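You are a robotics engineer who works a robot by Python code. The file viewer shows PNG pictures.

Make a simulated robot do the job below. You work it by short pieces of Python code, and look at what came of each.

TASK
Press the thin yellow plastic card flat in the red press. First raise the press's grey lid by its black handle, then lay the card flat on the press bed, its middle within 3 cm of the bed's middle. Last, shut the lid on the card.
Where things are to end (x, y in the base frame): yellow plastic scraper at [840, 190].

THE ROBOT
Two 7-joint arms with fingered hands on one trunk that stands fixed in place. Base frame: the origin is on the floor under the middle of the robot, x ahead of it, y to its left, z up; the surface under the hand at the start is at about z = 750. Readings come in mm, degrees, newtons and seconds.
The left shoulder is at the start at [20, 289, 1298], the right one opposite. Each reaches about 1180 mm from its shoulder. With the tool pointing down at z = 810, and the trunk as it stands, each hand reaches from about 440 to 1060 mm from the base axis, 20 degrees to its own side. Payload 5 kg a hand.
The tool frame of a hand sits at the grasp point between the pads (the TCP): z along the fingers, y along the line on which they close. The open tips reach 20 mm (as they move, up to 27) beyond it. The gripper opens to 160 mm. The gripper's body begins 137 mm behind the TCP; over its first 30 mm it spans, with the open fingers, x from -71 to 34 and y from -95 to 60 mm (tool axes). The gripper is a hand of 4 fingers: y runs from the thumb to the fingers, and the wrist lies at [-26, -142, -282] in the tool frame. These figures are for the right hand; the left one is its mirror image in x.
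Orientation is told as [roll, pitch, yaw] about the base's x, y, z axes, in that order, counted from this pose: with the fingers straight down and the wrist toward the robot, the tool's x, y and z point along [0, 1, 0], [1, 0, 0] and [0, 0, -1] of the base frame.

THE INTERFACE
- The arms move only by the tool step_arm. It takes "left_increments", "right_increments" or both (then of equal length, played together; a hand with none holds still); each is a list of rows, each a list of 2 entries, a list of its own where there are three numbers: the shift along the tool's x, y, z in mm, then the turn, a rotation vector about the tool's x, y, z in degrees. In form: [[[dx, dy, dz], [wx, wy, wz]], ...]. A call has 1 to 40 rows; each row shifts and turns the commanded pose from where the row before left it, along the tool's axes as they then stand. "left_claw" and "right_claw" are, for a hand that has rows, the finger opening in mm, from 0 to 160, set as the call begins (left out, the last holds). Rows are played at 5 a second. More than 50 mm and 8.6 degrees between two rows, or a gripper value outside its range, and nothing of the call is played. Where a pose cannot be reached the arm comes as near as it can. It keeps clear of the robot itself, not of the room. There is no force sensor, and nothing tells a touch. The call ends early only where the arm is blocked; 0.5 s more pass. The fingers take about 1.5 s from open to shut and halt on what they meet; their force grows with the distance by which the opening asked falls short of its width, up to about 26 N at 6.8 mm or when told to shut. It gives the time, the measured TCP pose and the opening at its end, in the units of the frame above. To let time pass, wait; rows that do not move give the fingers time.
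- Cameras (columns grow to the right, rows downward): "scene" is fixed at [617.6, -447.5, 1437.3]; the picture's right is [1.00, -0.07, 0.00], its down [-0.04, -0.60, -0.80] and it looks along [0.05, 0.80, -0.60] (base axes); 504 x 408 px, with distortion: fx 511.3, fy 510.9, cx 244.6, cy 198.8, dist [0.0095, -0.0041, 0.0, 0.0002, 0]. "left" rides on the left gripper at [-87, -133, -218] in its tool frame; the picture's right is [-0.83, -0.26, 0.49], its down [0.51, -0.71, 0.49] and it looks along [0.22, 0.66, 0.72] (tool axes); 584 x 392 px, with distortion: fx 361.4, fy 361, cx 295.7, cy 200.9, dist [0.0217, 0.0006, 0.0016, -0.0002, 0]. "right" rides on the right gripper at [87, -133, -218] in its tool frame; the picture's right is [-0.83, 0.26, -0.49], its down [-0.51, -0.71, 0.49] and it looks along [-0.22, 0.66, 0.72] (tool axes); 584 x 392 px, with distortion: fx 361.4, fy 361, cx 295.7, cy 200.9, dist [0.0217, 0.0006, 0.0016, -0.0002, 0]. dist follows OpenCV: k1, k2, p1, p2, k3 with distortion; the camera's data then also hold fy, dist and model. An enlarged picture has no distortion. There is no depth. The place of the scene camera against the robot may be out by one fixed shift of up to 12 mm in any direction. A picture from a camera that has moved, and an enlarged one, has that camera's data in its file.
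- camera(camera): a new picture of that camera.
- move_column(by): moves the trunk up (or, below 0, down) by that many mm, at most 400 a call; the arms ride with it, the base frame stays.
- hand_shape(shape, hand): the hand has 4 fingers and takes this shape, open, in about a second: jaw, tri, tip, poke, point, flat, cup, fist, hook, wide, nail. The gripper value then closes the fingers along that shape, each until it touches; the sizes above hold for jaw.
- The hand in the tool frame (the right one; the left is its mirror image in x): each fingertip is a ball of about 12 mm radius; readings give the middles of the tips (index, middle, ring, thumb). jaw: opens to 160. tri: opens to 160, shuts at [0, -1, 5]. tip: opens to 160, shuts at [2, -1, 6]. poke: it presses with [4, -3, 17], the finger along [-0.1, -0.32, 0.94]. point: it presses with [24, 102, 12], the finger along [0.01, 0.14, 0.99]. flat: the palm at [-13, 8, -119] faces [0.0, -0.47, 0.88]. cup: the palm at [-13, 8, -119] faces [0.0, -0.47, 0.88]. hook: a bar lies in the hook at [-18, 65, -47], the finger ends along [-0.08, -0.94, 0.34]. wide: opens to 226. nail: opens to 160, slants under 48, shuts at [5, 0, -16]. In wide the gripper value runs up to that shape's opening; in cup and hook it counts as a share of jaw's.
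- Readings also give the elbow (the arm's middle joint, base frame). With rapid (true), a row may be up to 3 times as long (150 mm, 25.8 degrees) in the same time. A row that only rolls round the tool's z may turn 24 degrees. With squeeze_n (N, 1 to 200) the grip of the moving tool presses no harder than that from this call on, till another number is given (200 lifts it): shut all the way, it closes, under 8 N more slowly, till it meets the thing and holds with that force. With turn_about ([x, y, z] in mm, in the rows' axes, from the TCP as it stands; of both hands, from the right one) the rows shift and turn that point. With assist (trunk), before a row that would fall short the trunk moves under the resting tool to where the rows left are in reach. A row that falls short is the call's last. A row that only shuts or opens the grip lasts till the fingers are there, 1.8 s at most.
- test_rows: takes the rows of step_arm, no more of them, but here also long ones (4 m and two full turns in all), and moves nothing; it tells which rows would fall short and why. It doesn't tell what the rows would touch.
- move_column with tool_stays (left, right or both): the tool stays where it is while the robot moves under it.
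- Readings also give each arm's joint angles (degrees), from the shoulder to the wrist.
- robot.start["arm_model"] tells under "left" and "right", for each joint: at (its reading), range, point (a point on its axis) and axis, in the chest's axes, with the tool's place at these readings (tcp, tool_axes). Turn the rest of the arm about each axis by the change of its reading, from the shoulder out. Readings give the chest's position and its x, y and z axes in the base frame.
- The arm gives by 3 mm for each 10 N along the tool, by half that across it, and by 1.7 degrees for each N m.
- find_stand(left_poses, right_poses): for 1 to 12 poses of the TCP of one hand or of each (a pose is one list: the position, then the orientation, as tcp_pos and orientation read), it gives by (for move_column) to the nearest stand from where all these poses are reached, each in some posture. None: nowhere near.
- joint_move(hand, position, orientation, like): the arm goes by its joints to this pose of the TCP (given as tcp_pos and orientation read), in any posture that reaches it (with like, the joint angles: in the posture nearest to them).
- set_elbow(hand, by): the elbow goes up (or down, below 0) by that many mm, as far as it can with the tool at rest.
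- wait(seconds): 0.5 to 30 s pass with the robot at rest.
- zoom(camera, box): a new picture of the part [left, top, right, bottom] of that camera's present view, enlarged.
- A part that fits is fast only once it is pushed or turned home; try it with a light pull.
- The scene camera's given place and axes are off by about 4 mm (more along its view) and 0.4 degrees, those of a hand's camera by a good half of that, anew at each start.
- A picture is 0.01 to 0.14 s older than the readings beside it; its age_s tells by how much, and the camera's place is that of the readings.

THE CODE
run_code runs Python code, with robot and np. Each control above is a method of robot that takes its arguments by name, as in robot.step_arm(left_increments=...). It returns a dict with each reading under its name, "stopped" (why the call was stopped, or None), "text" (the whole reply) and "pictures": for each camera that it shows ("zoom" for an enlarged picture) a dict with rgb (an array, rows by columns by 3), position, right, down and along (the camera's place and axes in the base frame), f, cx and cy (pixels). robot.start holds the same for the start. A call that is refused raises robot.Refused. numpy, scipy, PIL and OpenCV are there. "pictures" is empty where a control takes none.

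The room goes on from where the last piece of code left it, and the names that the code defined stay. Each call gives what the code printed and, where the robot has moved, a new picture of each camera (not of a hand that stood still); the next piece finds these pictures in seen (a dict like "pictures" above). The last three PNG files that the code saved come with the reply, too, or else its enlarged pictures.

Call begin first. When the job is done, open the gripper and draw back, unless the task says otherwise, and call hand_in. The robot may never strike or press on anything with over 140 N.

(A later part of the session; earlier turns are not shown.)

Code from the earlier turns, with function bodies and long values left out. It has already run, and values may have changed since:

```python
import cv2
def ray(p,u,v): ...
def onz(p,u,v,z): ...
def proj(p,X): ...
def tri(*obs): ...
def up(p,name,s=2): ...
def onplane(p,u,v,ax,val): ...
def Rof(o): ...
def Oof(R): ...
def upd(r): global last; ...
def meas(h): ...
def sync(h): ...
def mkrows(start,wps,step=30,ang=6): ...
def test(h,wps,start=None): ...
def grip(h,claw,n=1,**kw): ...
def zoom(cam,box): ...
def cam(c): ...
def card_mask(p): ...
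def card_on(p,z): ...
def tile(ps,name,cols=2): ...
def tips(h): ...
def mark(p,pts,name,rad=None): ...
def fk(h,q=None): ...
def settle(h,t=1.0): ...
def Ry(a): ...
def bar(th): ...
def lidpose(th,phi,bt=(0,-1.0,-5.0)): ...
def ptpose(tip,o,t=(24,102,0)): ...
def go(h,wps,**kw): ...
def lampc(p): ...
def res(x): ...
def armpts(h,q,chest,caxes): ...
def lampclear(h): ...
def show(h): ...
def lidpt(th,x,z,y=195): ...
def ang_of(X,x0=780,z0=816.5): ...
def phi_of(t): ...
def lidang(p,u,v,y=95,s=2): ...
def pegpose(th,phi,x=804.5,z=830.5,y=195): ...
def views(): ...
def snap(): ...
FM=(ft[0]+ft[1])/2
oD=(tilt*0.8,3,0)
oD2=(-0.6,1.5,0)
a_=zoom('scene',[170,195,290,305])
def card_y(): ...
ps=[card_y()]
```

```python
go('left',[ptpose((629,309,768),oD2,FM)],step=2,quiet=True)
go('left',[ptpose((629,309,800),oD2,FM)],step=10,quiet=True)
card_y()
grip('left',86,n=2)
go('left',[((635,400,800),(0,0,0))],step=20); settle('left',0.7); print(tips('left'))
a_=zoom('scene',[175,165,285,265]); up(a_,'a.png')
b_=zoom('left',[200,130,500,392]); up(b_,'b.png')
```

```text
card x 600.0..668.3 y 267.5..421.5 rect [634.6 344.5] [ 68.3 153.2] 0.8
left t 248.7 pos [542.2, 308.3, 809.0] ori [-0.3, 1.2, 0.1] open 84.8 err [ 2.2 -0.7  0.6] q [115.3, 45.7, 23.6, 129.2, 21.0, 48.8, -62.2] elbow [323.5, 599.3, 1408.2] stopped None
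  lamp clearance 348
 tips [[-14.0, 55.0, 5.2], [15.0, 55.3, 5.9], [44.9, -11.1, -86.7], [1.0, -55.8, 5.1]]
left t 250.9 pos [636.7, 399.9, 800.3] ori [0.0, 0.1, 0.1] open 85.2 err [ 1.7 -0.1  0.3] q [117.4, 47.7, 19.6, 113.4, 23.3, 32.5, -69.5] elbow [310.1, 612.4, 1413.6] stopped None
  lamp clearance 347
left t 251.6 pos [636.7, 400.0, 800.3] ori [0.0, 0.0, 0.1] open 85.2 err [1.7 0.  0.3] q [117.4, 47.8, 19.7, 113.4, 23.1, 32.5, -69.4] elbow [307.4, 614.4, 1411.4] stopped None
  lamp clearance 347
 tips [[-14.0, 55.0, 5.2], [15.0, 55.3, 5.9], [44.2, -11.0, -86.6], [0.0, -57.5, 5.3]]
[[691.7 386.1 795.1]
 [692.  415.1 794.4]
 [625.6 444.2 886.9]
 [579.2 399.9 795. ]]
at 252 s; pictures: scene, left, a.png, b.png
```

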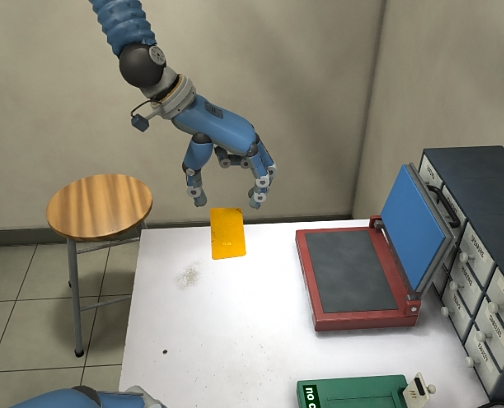

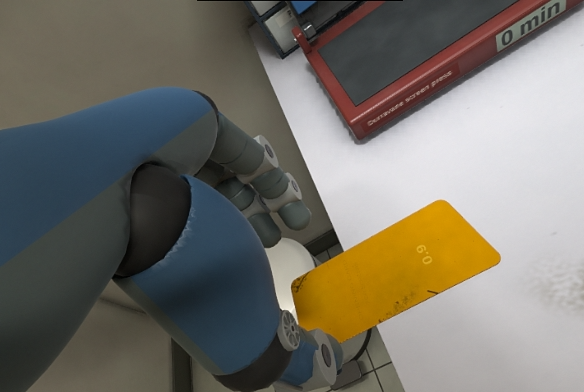

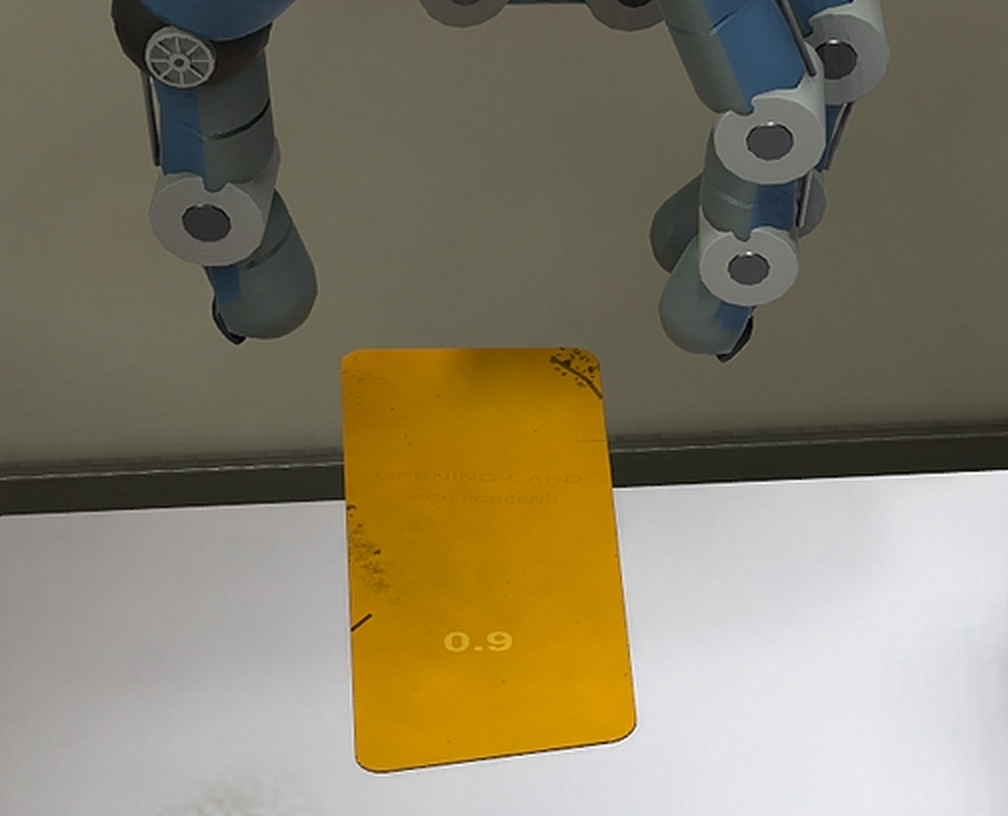

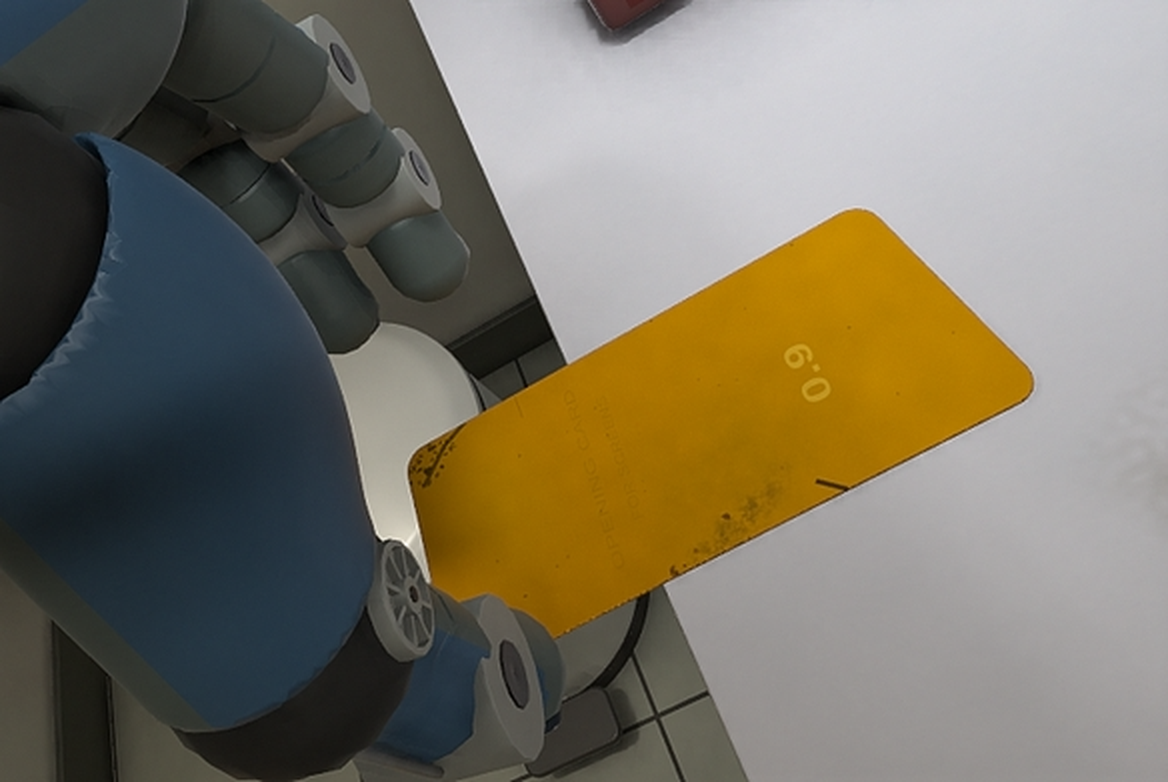

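```python
def f2(p,u,v,z=752): return onz(p,u/2,v/2,z)
print('edge L',f2(b_,411,0,751),f2(b_,567,365,751),f2(b_,664,585,751),f2(b_,749,780,751))
print('edge S',f2(a_,340,501,751),f2(a_,613,488,751))
print('far side L',f2(b_,432,440),f2(b_,567,365),f2(b_,835,213))
print('far side S',f2(a_,601,372),f2(a_,613,488),f2(a_,636,718))
print('near side L',f2(b_,556,637),f2(b_,1020,402))
print('near side S',f2(a_,341,365),f2(a_,356,755))
print('end L',f2(b_,408,472),f2(b_,430,580),'end S',f2(a_,580,348),f2(a_,360,349))
print('dot',tri((a_,378/2,552/2),(b_,726/2,516/2)))
T=tips('left')
mark(a_,[T[0],T[1],T[3]],'a.png',[12,12,13]); mark(b_,[T[0],T[1],T[3]],'b.png',[12,12,13])
```

```text
edge L [849.6 367.8 751. ] [668.1 368.  751. ] [599.8 367.4 751. ] [553.9 367.2 751. ]
edge S [599.1 366.1 751. ] [668.7 366.7 751. ]
far side L [667.2 414.3 752. ] [667.5 367.8 752. ] [668.9 283.1 752. ]
far side S [668.5 413.  752. ] [668.6 365.5 752. ] [668.7 280.2 752. ]
near side L [599.6 398.  752. ] [601.5 274.2 752. ]
near side S [600.1 420.5 752. ] [601.8 271.9 752. ]
end L [661.5 424.5 752. ] [628.5 427.  752. ] end S [663.6 423.6 752. ] [605.2 427.1 752. ]
dot (array([608.5, 346.2, 750.7]), array([0.1, 0.1]))
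at 252 s; pictures: a.png, b.png
```

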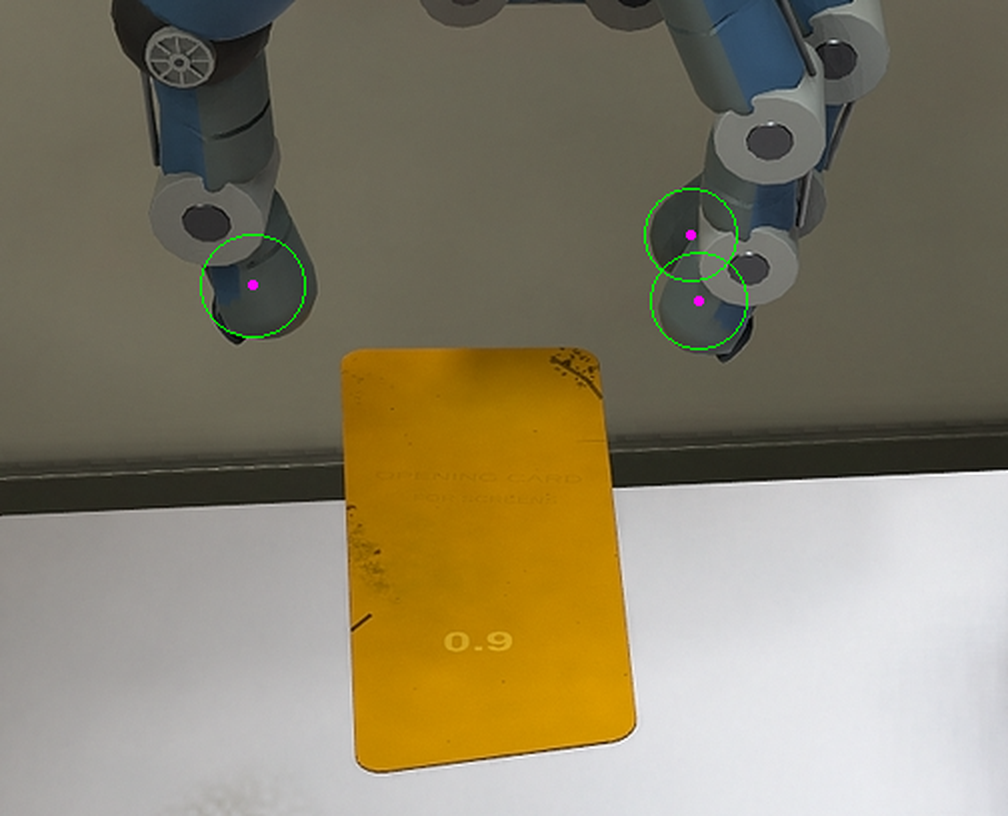

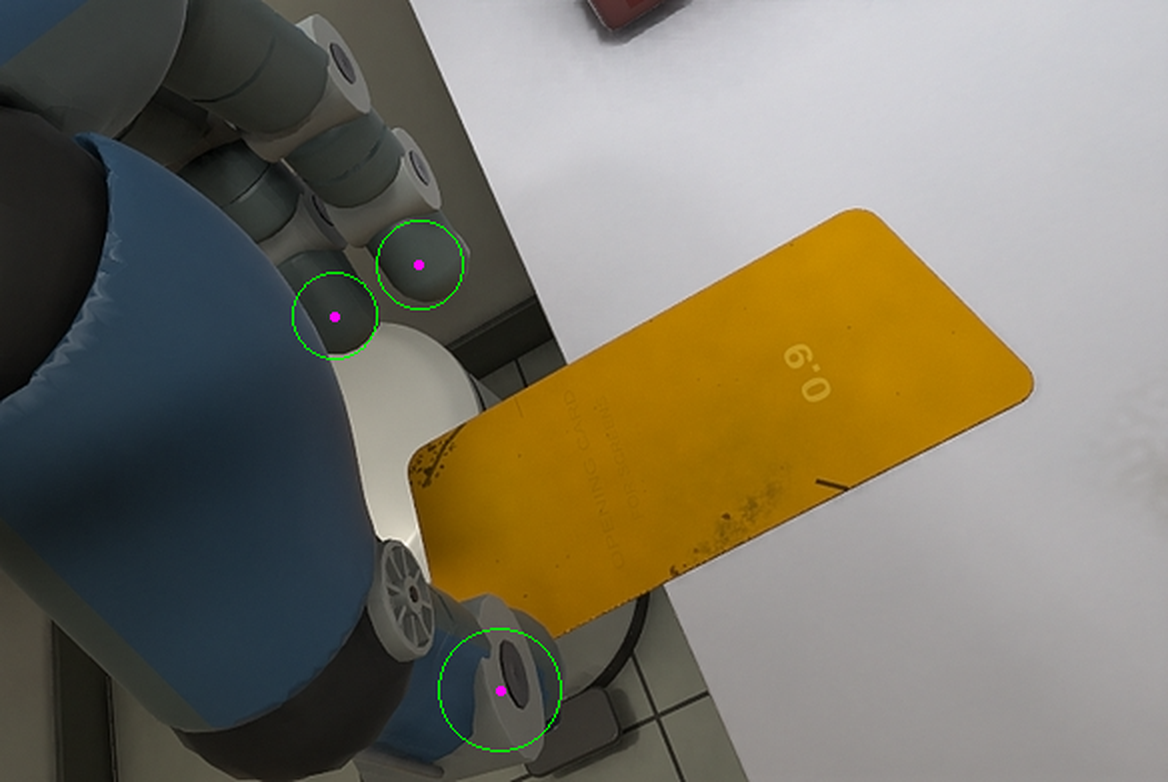

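```python
oG=(0,0,0.7)
go('left',[((632,397.5,775),oG)],step=10,quiet=True)
go('left',[((632,397.5,756),oG)],step=4,quiet=True); settle('left',0.8); print(tips('left'))
a_=zoom('scene',[185,180,275,265]); up(a_,'a.png')
b_=zoom('left',[220,150,460,392]); up(b_,'b.png')
```

```text
left t 254.8 pos [633.2, 397.2, 757.0] ori [0.0, 0.0, 0.7] open 85.2 err [ 1.2 -0.3  1. ] q [110.0, 47.8, 23.0, 110.8, 18.2, 34.1, -65.9] elbow [322.4, 613.9, 1376.2] stopped None
  lamp clearance 371
 tips [[-14.0, 55.0, 5.2], [15.0, 55.3, 5.9], [44.2, -11.0, -86.6], [0.0, -57.5, 5.3]]
[[688.4 383.9 751.8]
 [688.3 412.9 751.1]
 [621.7 441.3 843.6]
 [575.7 396.5 751.7]]
at 255 s; pictures: scene, left, a.png, b.png
```

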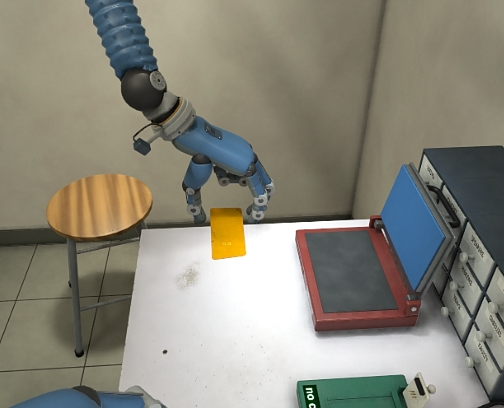

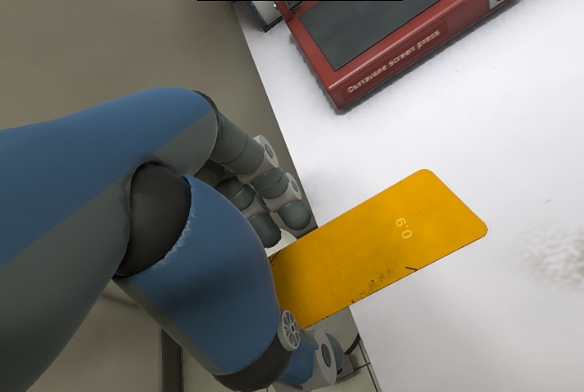

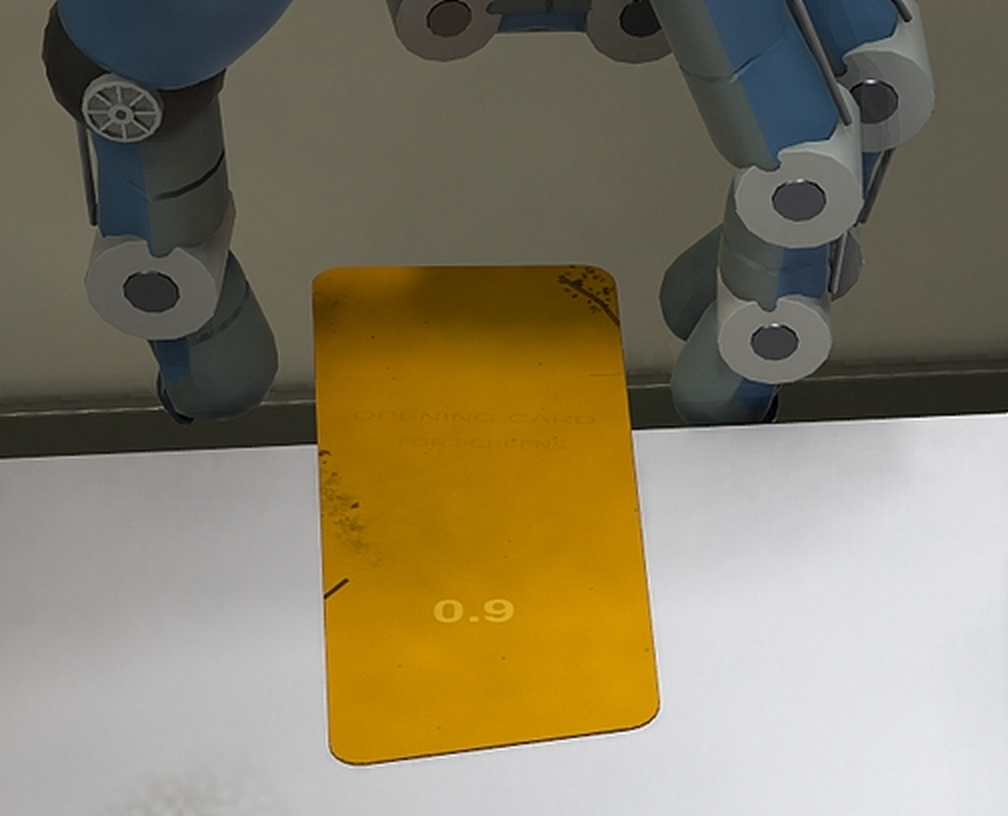

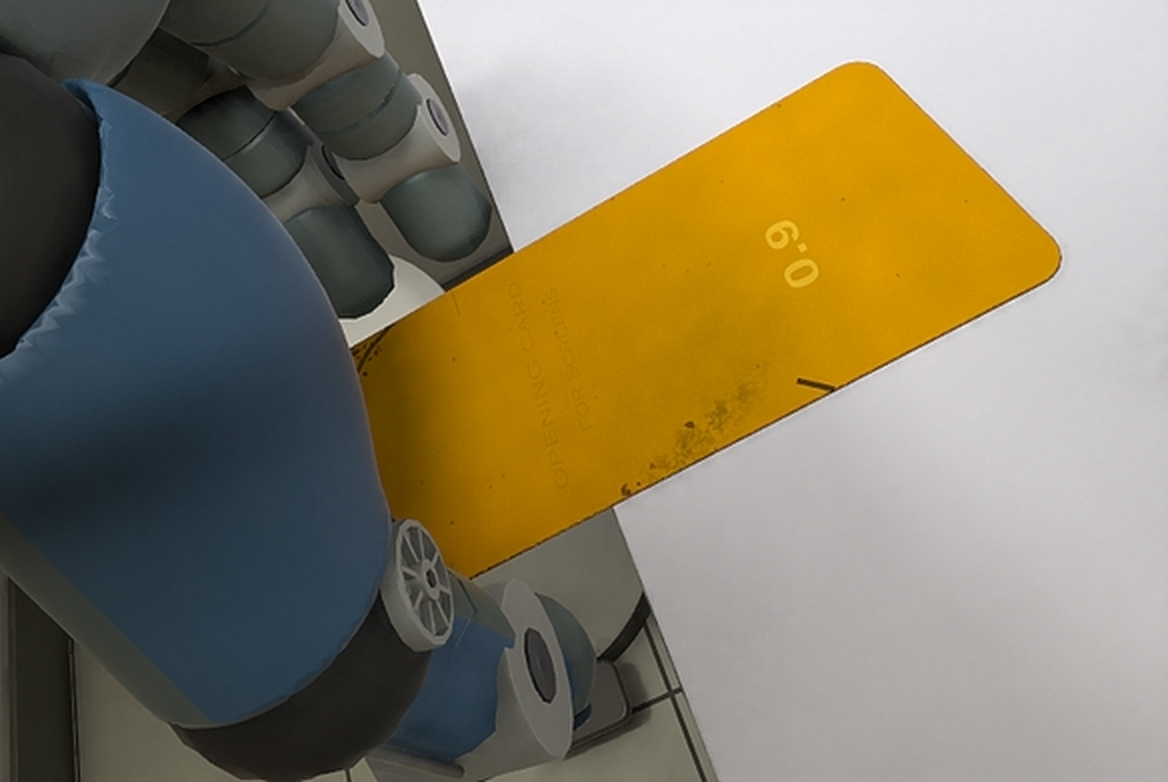

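```python
go('left',[((632,396.3,755),oG)],step=2,claw=74,quiet=True); settle('left',0.6)
ps=[zoom('scene',[185,180,275,265]),zoom('left',[220,150,460,392])]
grip('left',0,n=5,squeeze_n=6); settle('left',1.0); print(tips('left'))
ps+=[zoom('scene',[185,180,275,265]),zoom('left',[220,150,460,392])]
tile(ps,'t.png')
```

```text
left t 256.2 pos [633.5, 396.7, 757.1] ori [0.0, 0.0, 0.8] open 73.5 err [1.5 0.4 2.1] q [109.9, 47.6, 23.1, 110.8, 18.2, 34.3, -65.7] elbow [323.4, 607.7, 1372.7] stopped None
  lamp clearance 369
 tips [[-15.5, 49.1, 6.3], [15.8, 49.4, 6.4], [44.8, -11.6, -87.4], [-0.6, -50.9, 4.3]]
left t 258.0 pos [633.7, 396.8, 757.2] ori [0.0, 0.0, 0.8] open 64.2 err [1.7 0.5 2.2] q [109.9, 47.6, 23.1, 110.8, 18.2, 34.3, -65.7] elbow [323.4, 607.7, 1372.7] stopped None
  lamp clearance 369
 tips [[-15.2, 44.1, 7.5], [14.7, 43.1, 5.9], [45.7, -9.4, -101.7], [0.2, -46.9, 3.6]]
left t 259.0 pos [633.6, 396.8, 757.2] ori [-0.1, 0.0, 0.8] open 64.2 err [1.6 0.5 2.2] q [109.9, 47.6, 23.1, 110.8, 18.2, 34.3, -65.7] elbow [323.4, 607.7, 1372.7] stopped None
  lamp clearance 369
 tips [[-15.2, 44.1, 7.5], [14.7, 43.1, 5.9], [45.5, -7.7, -103.4], [0.2, -46.9, 3.6]]
[[677.9 382.2 749.7]
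 [676.5 412.1 751.3]
 [625.3 442.4 860.5]
 [586.7 396.3 753.6]]
at 259 s; pictures: scene, left, t.png
```

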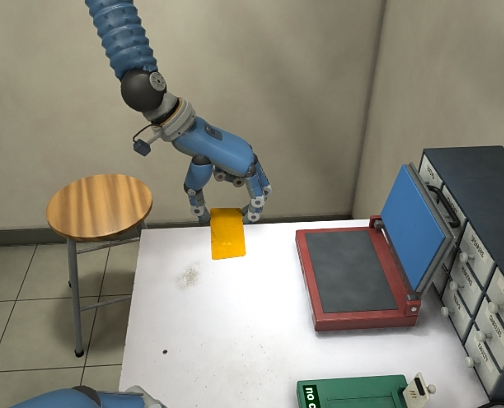

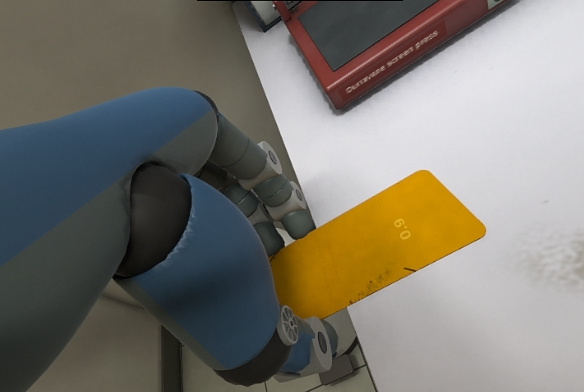

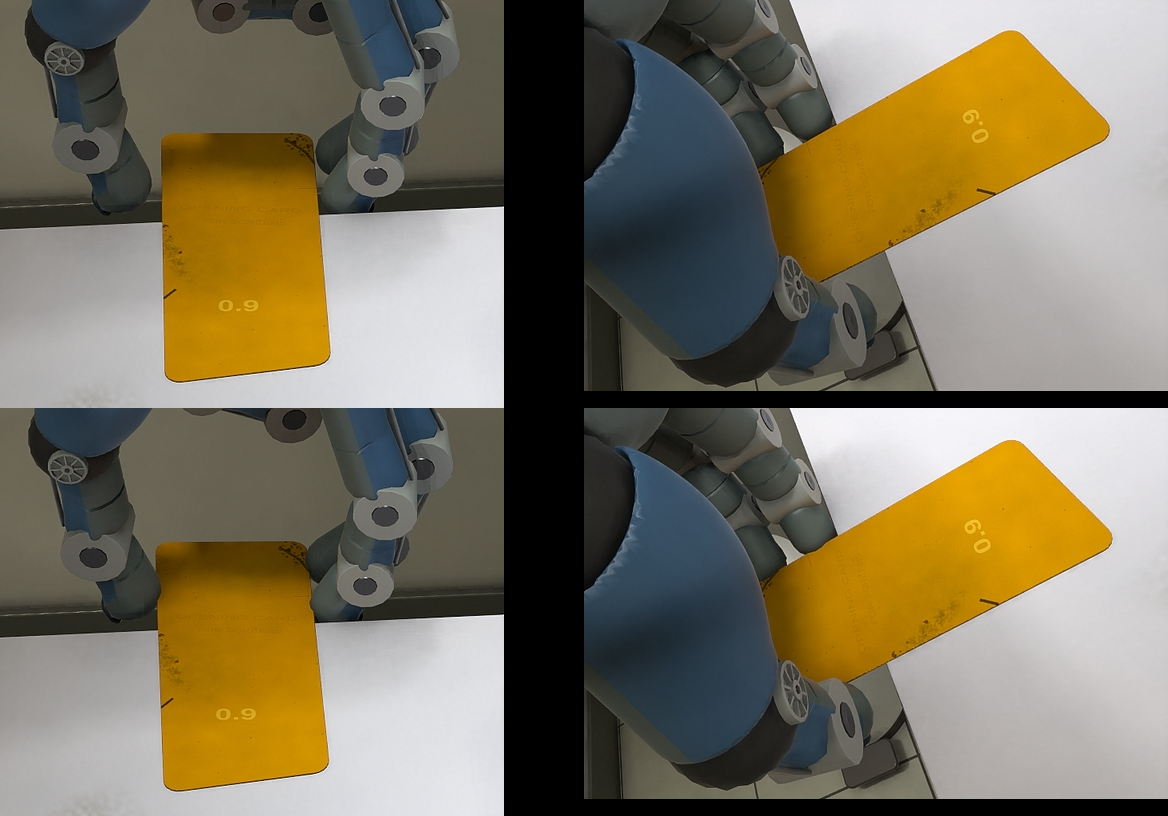

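```python
go('left',[((632,396.3,761),oG)],step=2,quiet=True); settle('left',0.5)
ps=[zoom('scene',[185,180,275,265]),zoom('left',[220,150,460,392])]
tile(ps,'t.png')
```

```text
left t 260.6 pos [633.1, 395.5, 761.7] ori [0.0, 0.0, 0.7] open 64.1 err [ 1.1 -0.8  0.7] q [110.8, 47.5, 22.6, 111.1, 18.7, 34.0, -65.9] elbow [322.9, 612.9, 1378.7] stopped None
  lamp clearance 366
 tips [[-15.2, 44.1, 7.5], [14.7, 43.1, 5.9], [44.7, -6.6, -102.9], [0.2, -46.9, 3.6]]
at 261 s; pictures: scene, left, t.png
```

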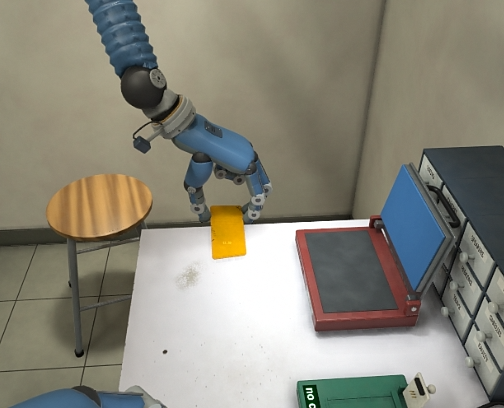

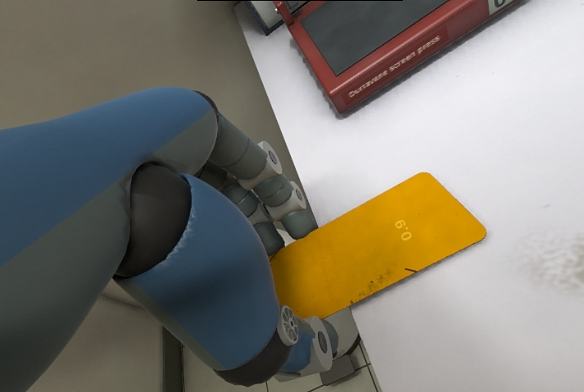

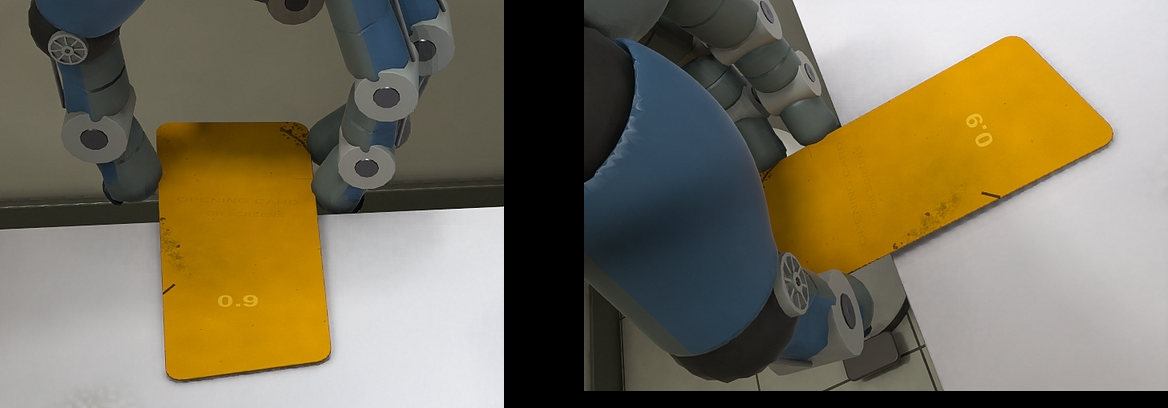

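```python
go('left',[((632,396.3,778),oG),((640,330,785),oG),((680,243,825),oG)],step=12,quiet=True); settle('left',0.5); print(tips('left'))
a_=zoom('scene',[200,150,330,290]); up(a_,'a.png')
b_=zoom('scene',[350,150,470,310]); up(b_,'b.png')
c_=cam('left'); up(c_,'c.png')
```

```text
left t 265.2 pos [682.5, 241.5, 826.6] ori [-0.1, -0.2, 0.7] open 64.1 err [ 2.5 -1.5  1.6] q [113.7, 29.3, 29.2, 111.0, 35.8, 40.1, -63.4] elbow [397.8, 491.8, 1433.1] stopped None
  lamp clearance 221
 tips [[-15.7, 44.5, 7.5], [14.7, 43.1, 5.9], [44.7, -6.6, -102.9], [0.2, -46.9, 3.6]]
[[727.2 226.3 819.3]
 [725.4 256.7 820.8]
 [675.  286.3 929.4]
 [635.6 241.1 822.8]]
at 265 s; pictures: scene, left, a.png, b.png, c.png
```

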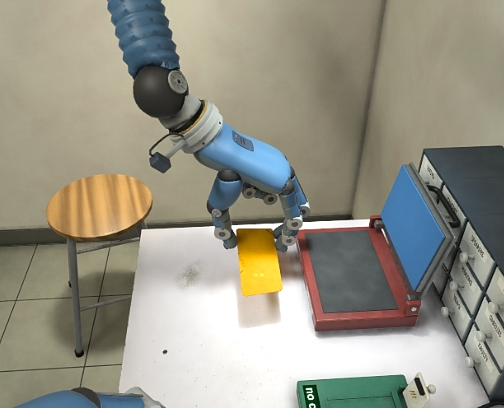

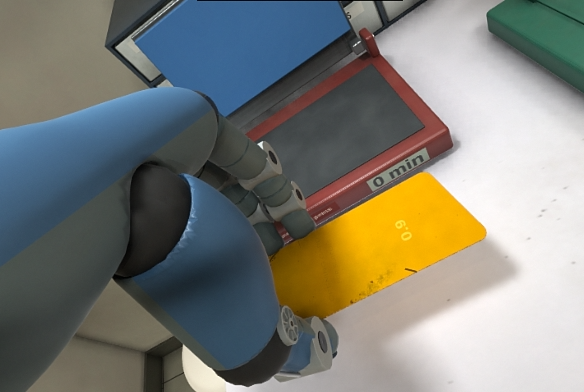

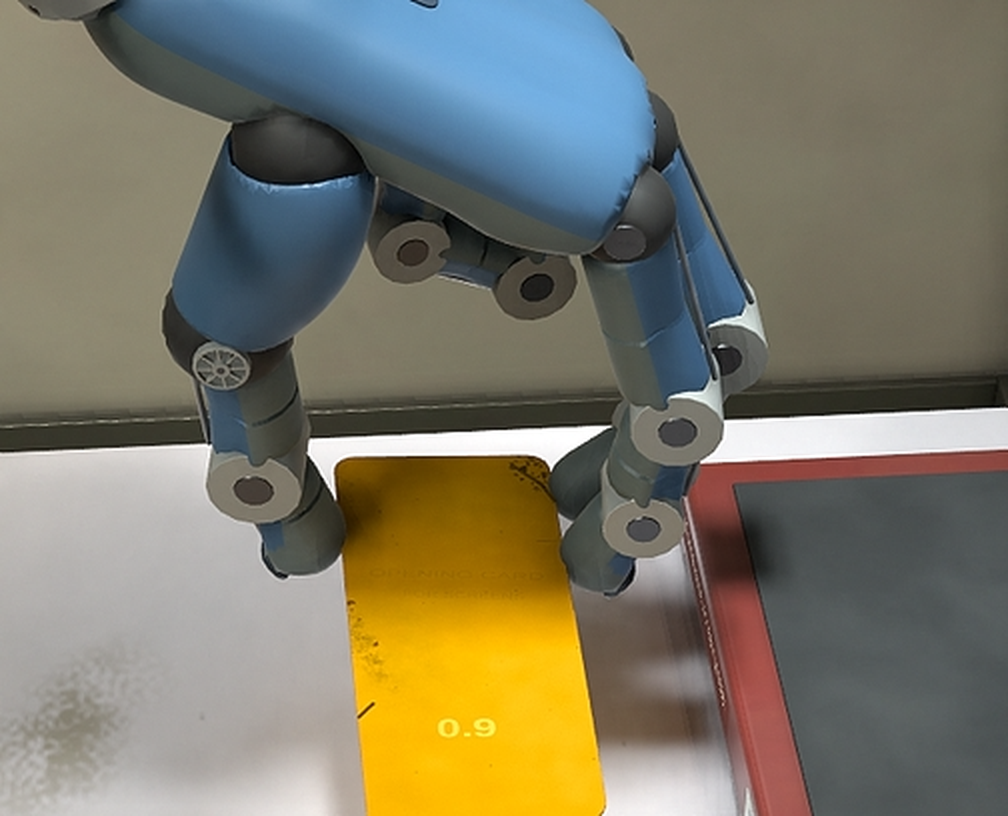

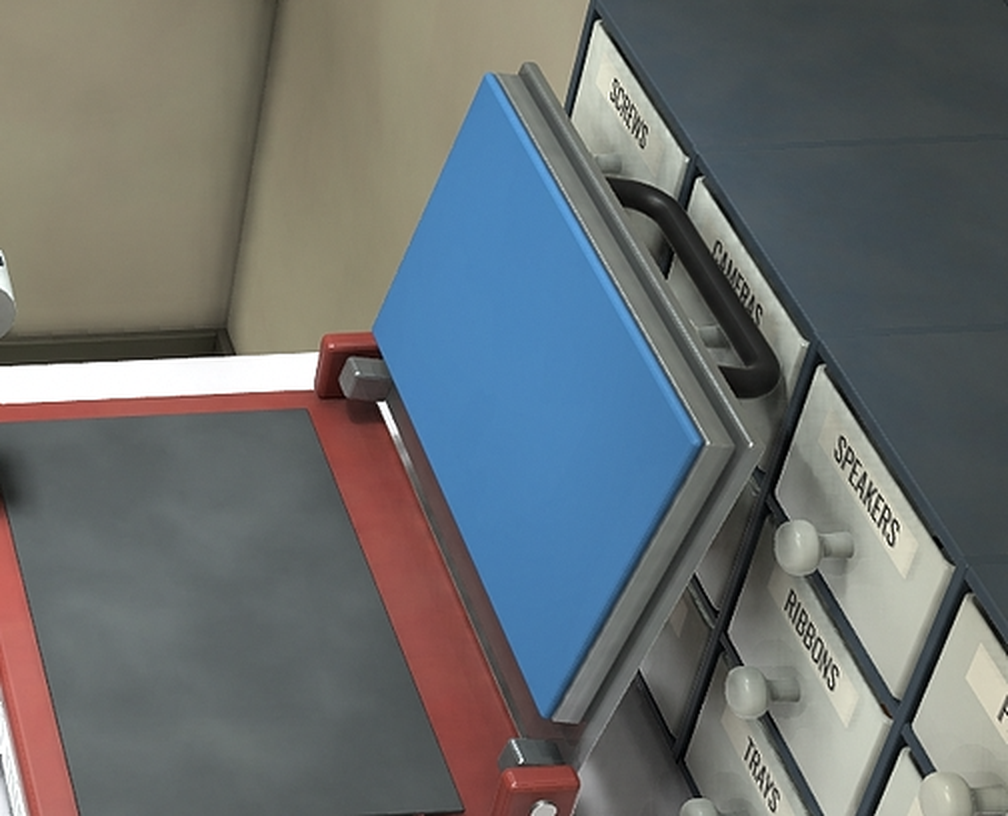

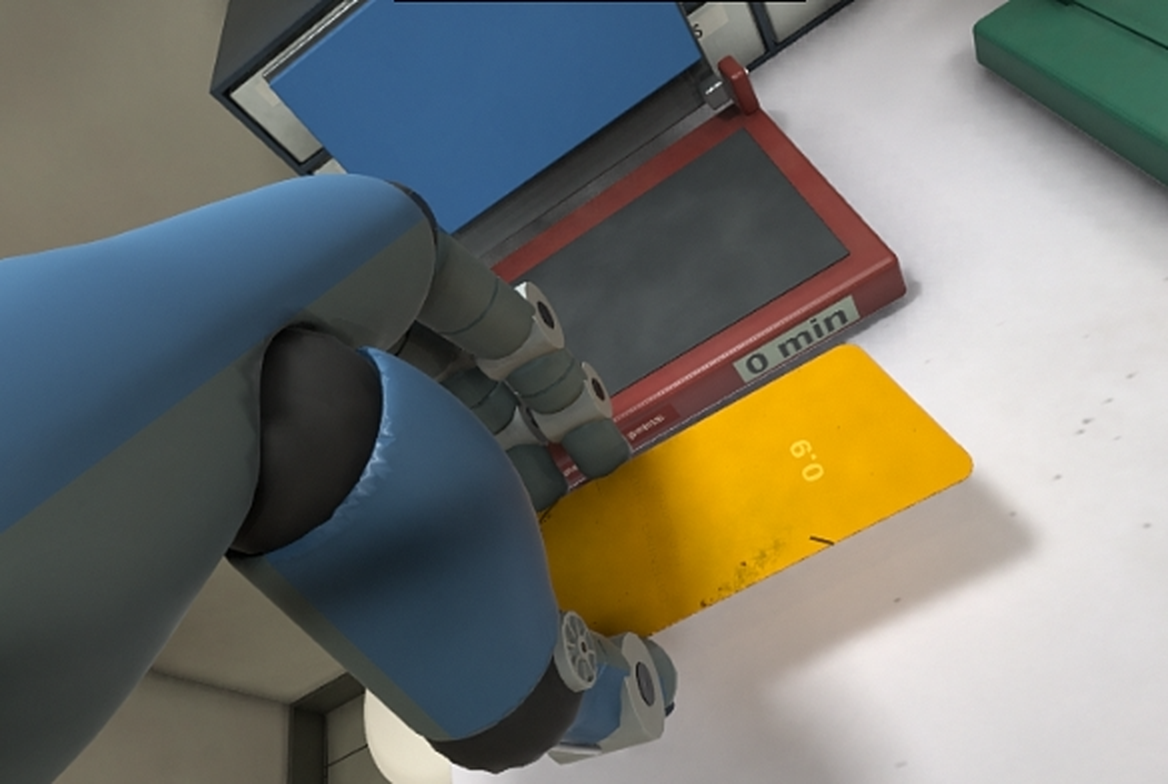

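```python
def op(p,u,v,ax,val): return onplane(p,u/2,v/2,ax,val)
print('mid PIP outer',op(a_,768,345,1,250),op(a_,768,345,1,262),'index PIP outer',op(a_,724,425,1,215),'MCP',op(a_,680,120,1,258))
print('pad',op(b_,487,74,1,290),op(b_,373,328,1,290),op(b_,697,444,1,98),op(b_,548,717,1,98))
print('pad tri',tri((b_,487/2,74/2),(c_,272/2,84/2)),tri((b_,548/2,717/2),(c_,703/2,57/2)))
print('mat',tri((b_,463/2,810/2),(c_,744/2,129/2)), onz(c_,848/2,254/2,786.5),onz(c_,744/2,129/2,786.5))
print('card',tri((a_,372/2,703/2),(c_,811/2,538/2)),tri((a_,380/2,648/2),(c_,755/2,560/2)))
print('card sides',op(a_,336,475,2,821),op(a_,552,478,2,821),op(a_,604,805,2,820))
print(card_on(c_,820)[:3])
```

```text
mid PIP outer [779.6 250.  878.7] [782.3 262.  869.1] index PIP outer [760.7 215.  877.4] MCP [749.3 258.  956.5]
pad [946.3 290.  939.2] [924.4 290.  827.3] [947.4  98.  937.7] [926.6  98.  824.8]
pad tri (array([947.2, 291.6, 937.2]), array([0.7, 0.7])) (array([926.4,  97.8, 824.1]), array([0.7, 0.7]))
mat (array([906.2,  96.3, 784.1]), array([0.4, 0.4])) [781.7  96.5 786.5] [902.4  96.6 786.5]
card (array([654.6, 167.8, 817.7]), array([0.2, 0.2])) (array([657.1, 187.8, 819.1]), array([1.2, 1.2]))
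card sides [649.1 265.4 821. ] [717.  259.5 821. ] [716.3 121.5 820. ]
(array([683.2, 187.8]), array([ 68.3, 146.4]), 0.22799912095069885)
at 265 s; pictures: none, as the robot has not moved
```

```python
oP=(4,-4,0.5)
go('left',[((815,244,828),oP)],step=15,quiet=True)
go('left',[((829,244,814),oP)],step=4,quiet=True); settle('left',0.6); print(tips('left'))
a_=zoom('scene',[285,170,435,330]); up(a_,'a.png')
c_=zoom('left',[200,100,520,380]); up(c_,'b.png')
```

```text
left t 270.9 pos [829.7, 242.3, 814.4] ori [4.3, -4.2, 0.8] open 64.1 err [ 0.7 -1.7  0.4] q [107.9, 18.0, 27.8, 86.8, 46.5, 31.0, -72.2] elbow [439.7, 413.6, 1404.0] stopped None
  lamp clearance 154
 tips [[-15.7, 44.5, 7.5], [14.7, 43.1, 5.9], [44.7, -6.6, -102.9], [0.2, -46.9, 3.6]]
[[874.9 227.8 809. ]
 [872.8 258.  812.8]
 [814.8 279.  919.6]
 [783.2 242.1 807.4]]
at 271 s; pictures: scene, left, a.png, b.png
```

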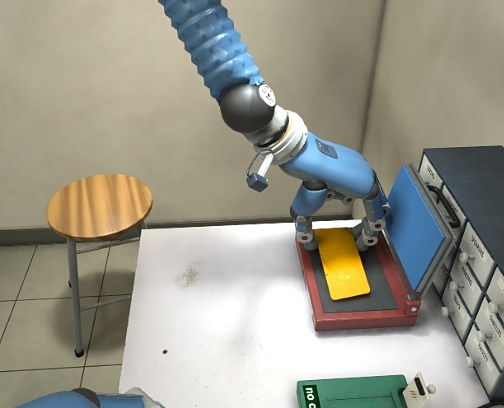

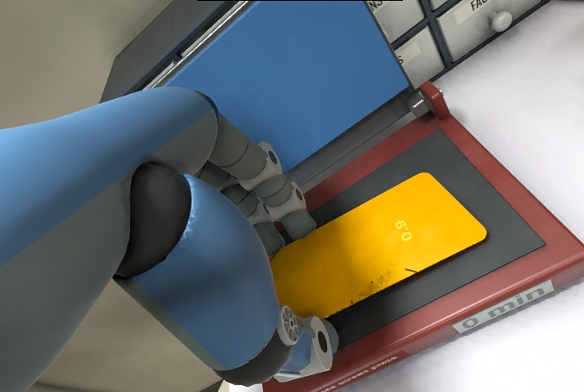

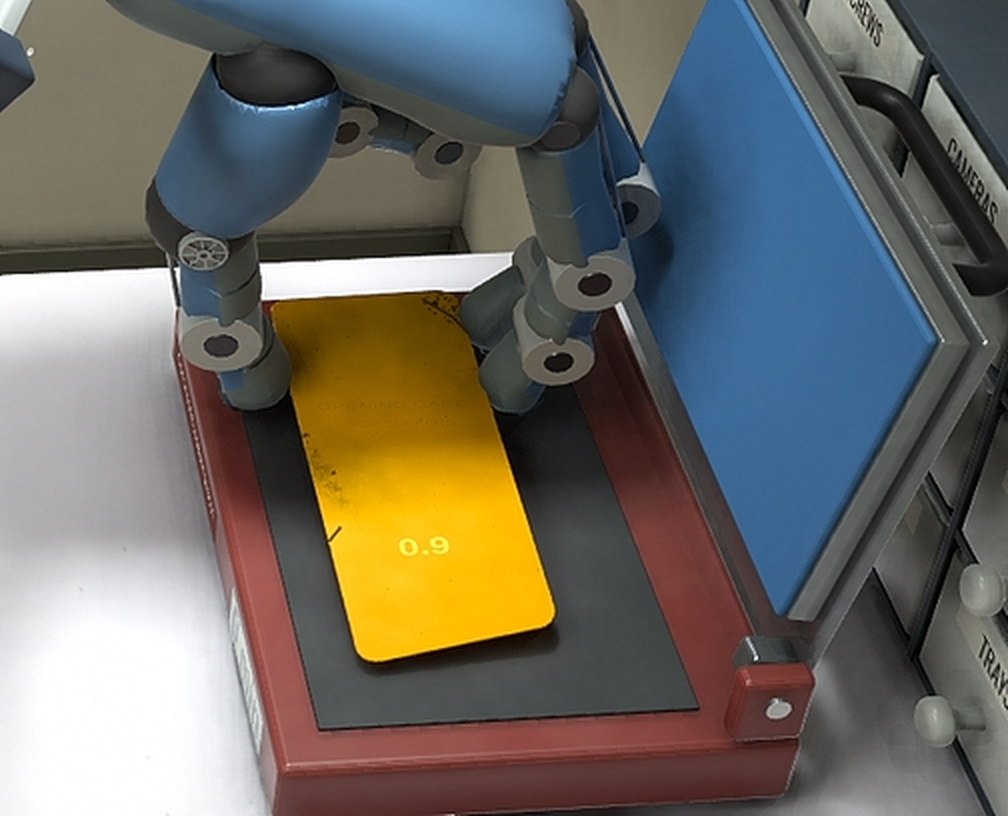

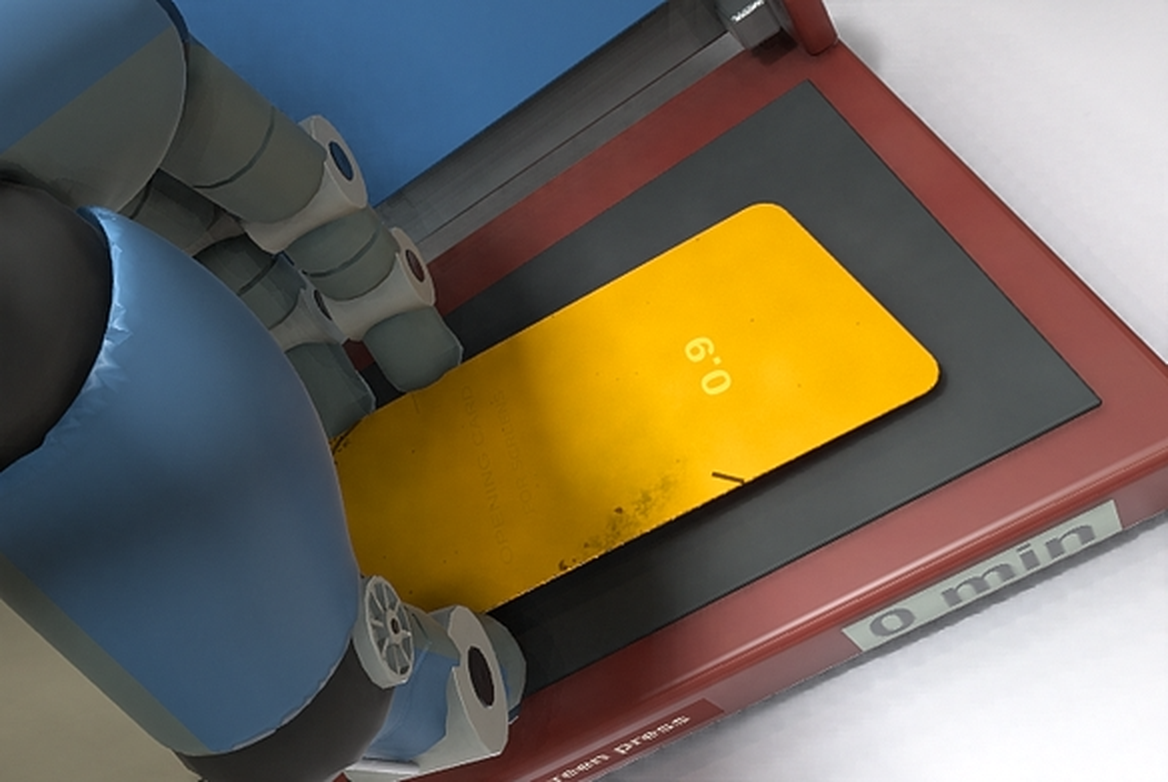

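```python
go('left',[((829,244,807),oP)],step=2,quiet=True); settle('left',0.6); print(tips('left'))
ps=[zoom('scene',[285,170,435,330]),zoom('left',[200,100,520,380])]
grip('left',72,n=3); settle('left',0.8)
ps+=[zoom('scene',[285,170,435,330]),zoom('left',[200,100,520,380])]
tile(ps,'t.png')
```

```text
left t 272.5 pos [828.9, 242.7, 808.5] ori [4.2, -4.0, 0.7] open 64.4 err [-0.1 -1.3  1.5] q [107.3, 17.7, 27.7, 86.1, 46.6, 30.6, -72.2] elbow [439.2, 408.9, 1399.1] stopped None
  lamp clearance 155
 tips [[-15.7, 44.5, 7.5], [14.7, 43.1, 5.9], [44.7, -6.6, -102.9], [0.3, -45.8, 4.0]]
[[874.1 228.1 803. ]
 [872.  258.3 806.7]
 [814.5 279.6 913.7]
 [783.5 242.7 801.3]]
left t 273.9 pos [829.3, 242.8, 808.5] ori [4.3, -4.0, 0.9] open 70.6 err [ 0.3 -1.2  1.5] q [107.3, 17.8, 27.8, 86.1, 46.4, 30.7, -72.1] elbow [442.4, 411.1, 1395.9] stopped None
  lamp clearance 156
 tips [[-15.9, 47.1, 8.1], [14.8, 47.2, 6.4], [44.7, -6.6, -102.9], [-0.4, -49.9, 4.5]]
left t 274.7 pos [829.4, 242.8, 808.9] ori [4.3, -3.9, 0.7] open 71.0 err [ 0.4 -1.2  1.9] q [107.4, 17.7, 27.7, 86.1, 46.6, 30.6, -72.3] elbow [440.8, 410.0, 1398.2] stopped None
  lamp clearance 155
 tips [[-15.9, 47.1, 8.1], [14.8, 47.2, 6.4], [44.7, -6.6, -102.9], [-0.2, -49.5, 4.5]]
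at 275 s; pictures: scene, left, t.png
```

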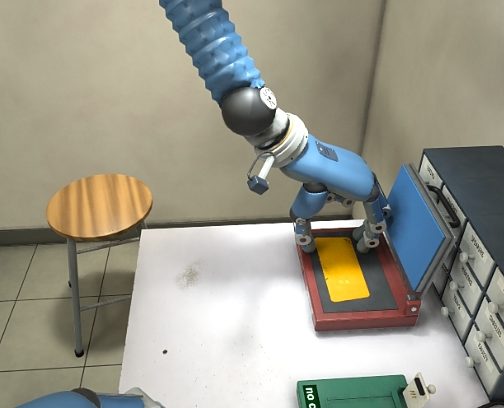

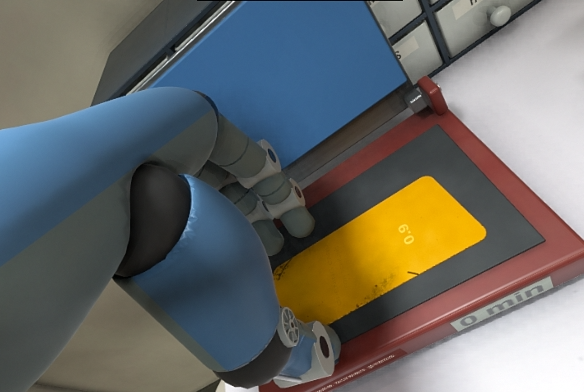

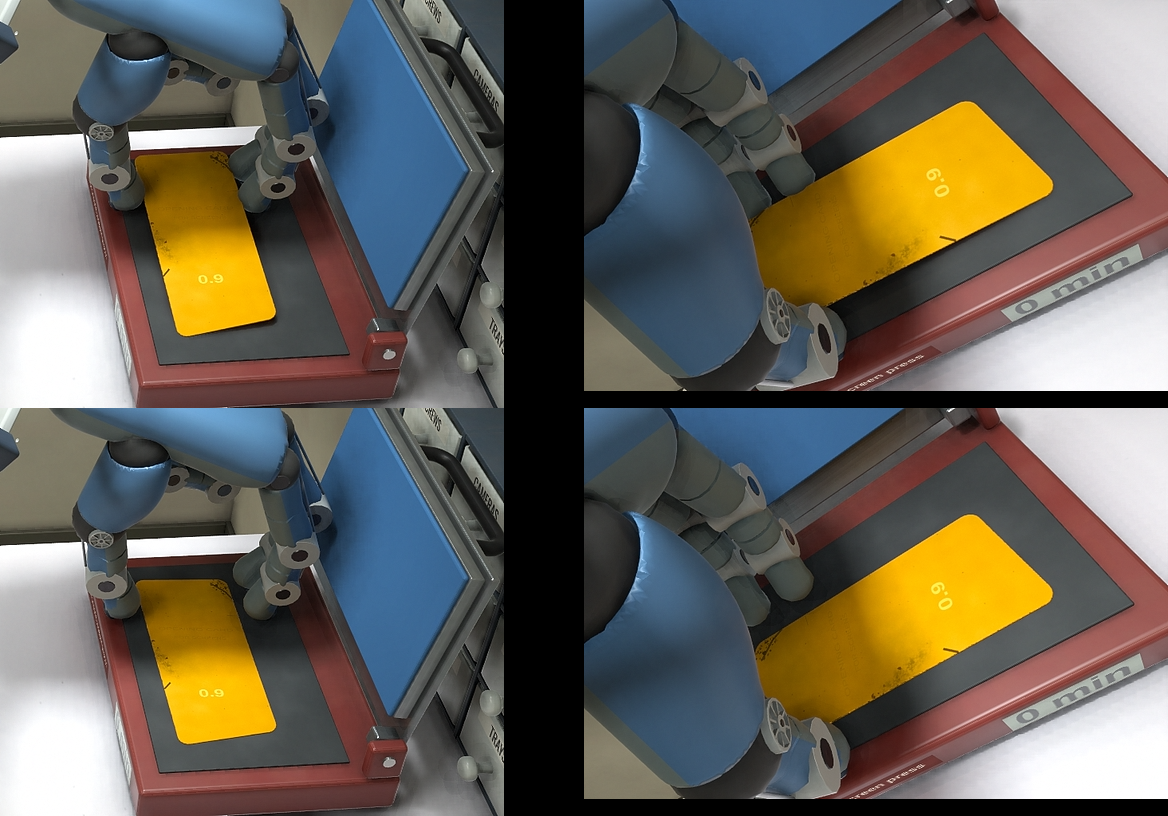

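```python
go('left',[((828,244,830),oP)],step=6,quiet=True)
go('left',[((720,260,900),(0,-10,0))],step=20); settle('left',0.6)
a_=zoom('scene',[290,215,425,335]); up(a_,'a.png')
c_=cam('left'); 
print('scene',card_on(a_,786)[:3]); print('left',card_on(c_,786)[:3])
```

```text
left t 278.1 pos [722.5, 260.4, 898.9] ori [0.4, -10.3, 0.0] open 71.3 err [ 2.5  0.4 -1.1] q [118.6, 34.5, 30.4, 114.6, 27.1, 44.5, -61.8] elbow [364.0, 527.7, 1452.2] stopped None
  lamp clearance 221
left t 278.7 pos [722.1, 260.7, 899.0] ori [0.5, -10.2, -0.1] open 71.3 err [ 2.1  0.7 -1. ] q [118.7, 34.4, 30.3, 114.5, 27.5, 44.4, -62.0] elbow [366.2, 529.3, 1454.6] stopped None
  lamp clearance 221
 tips [[-16.2, 47.9, 7.3], [14.8, 47.9, 5.7], [44.6, -11.3, -87.1], [-0.2, -49.5, 4.5]]
scene (array([832.8, 197.7]), array([ 69.2, 162.1]), 0.22937877476215363)
left (array([833. , 196.9]), array([ 70.9, 161.8]), 0.7132381200790405)
at 279 s; pictures: scene, left, a.png
```

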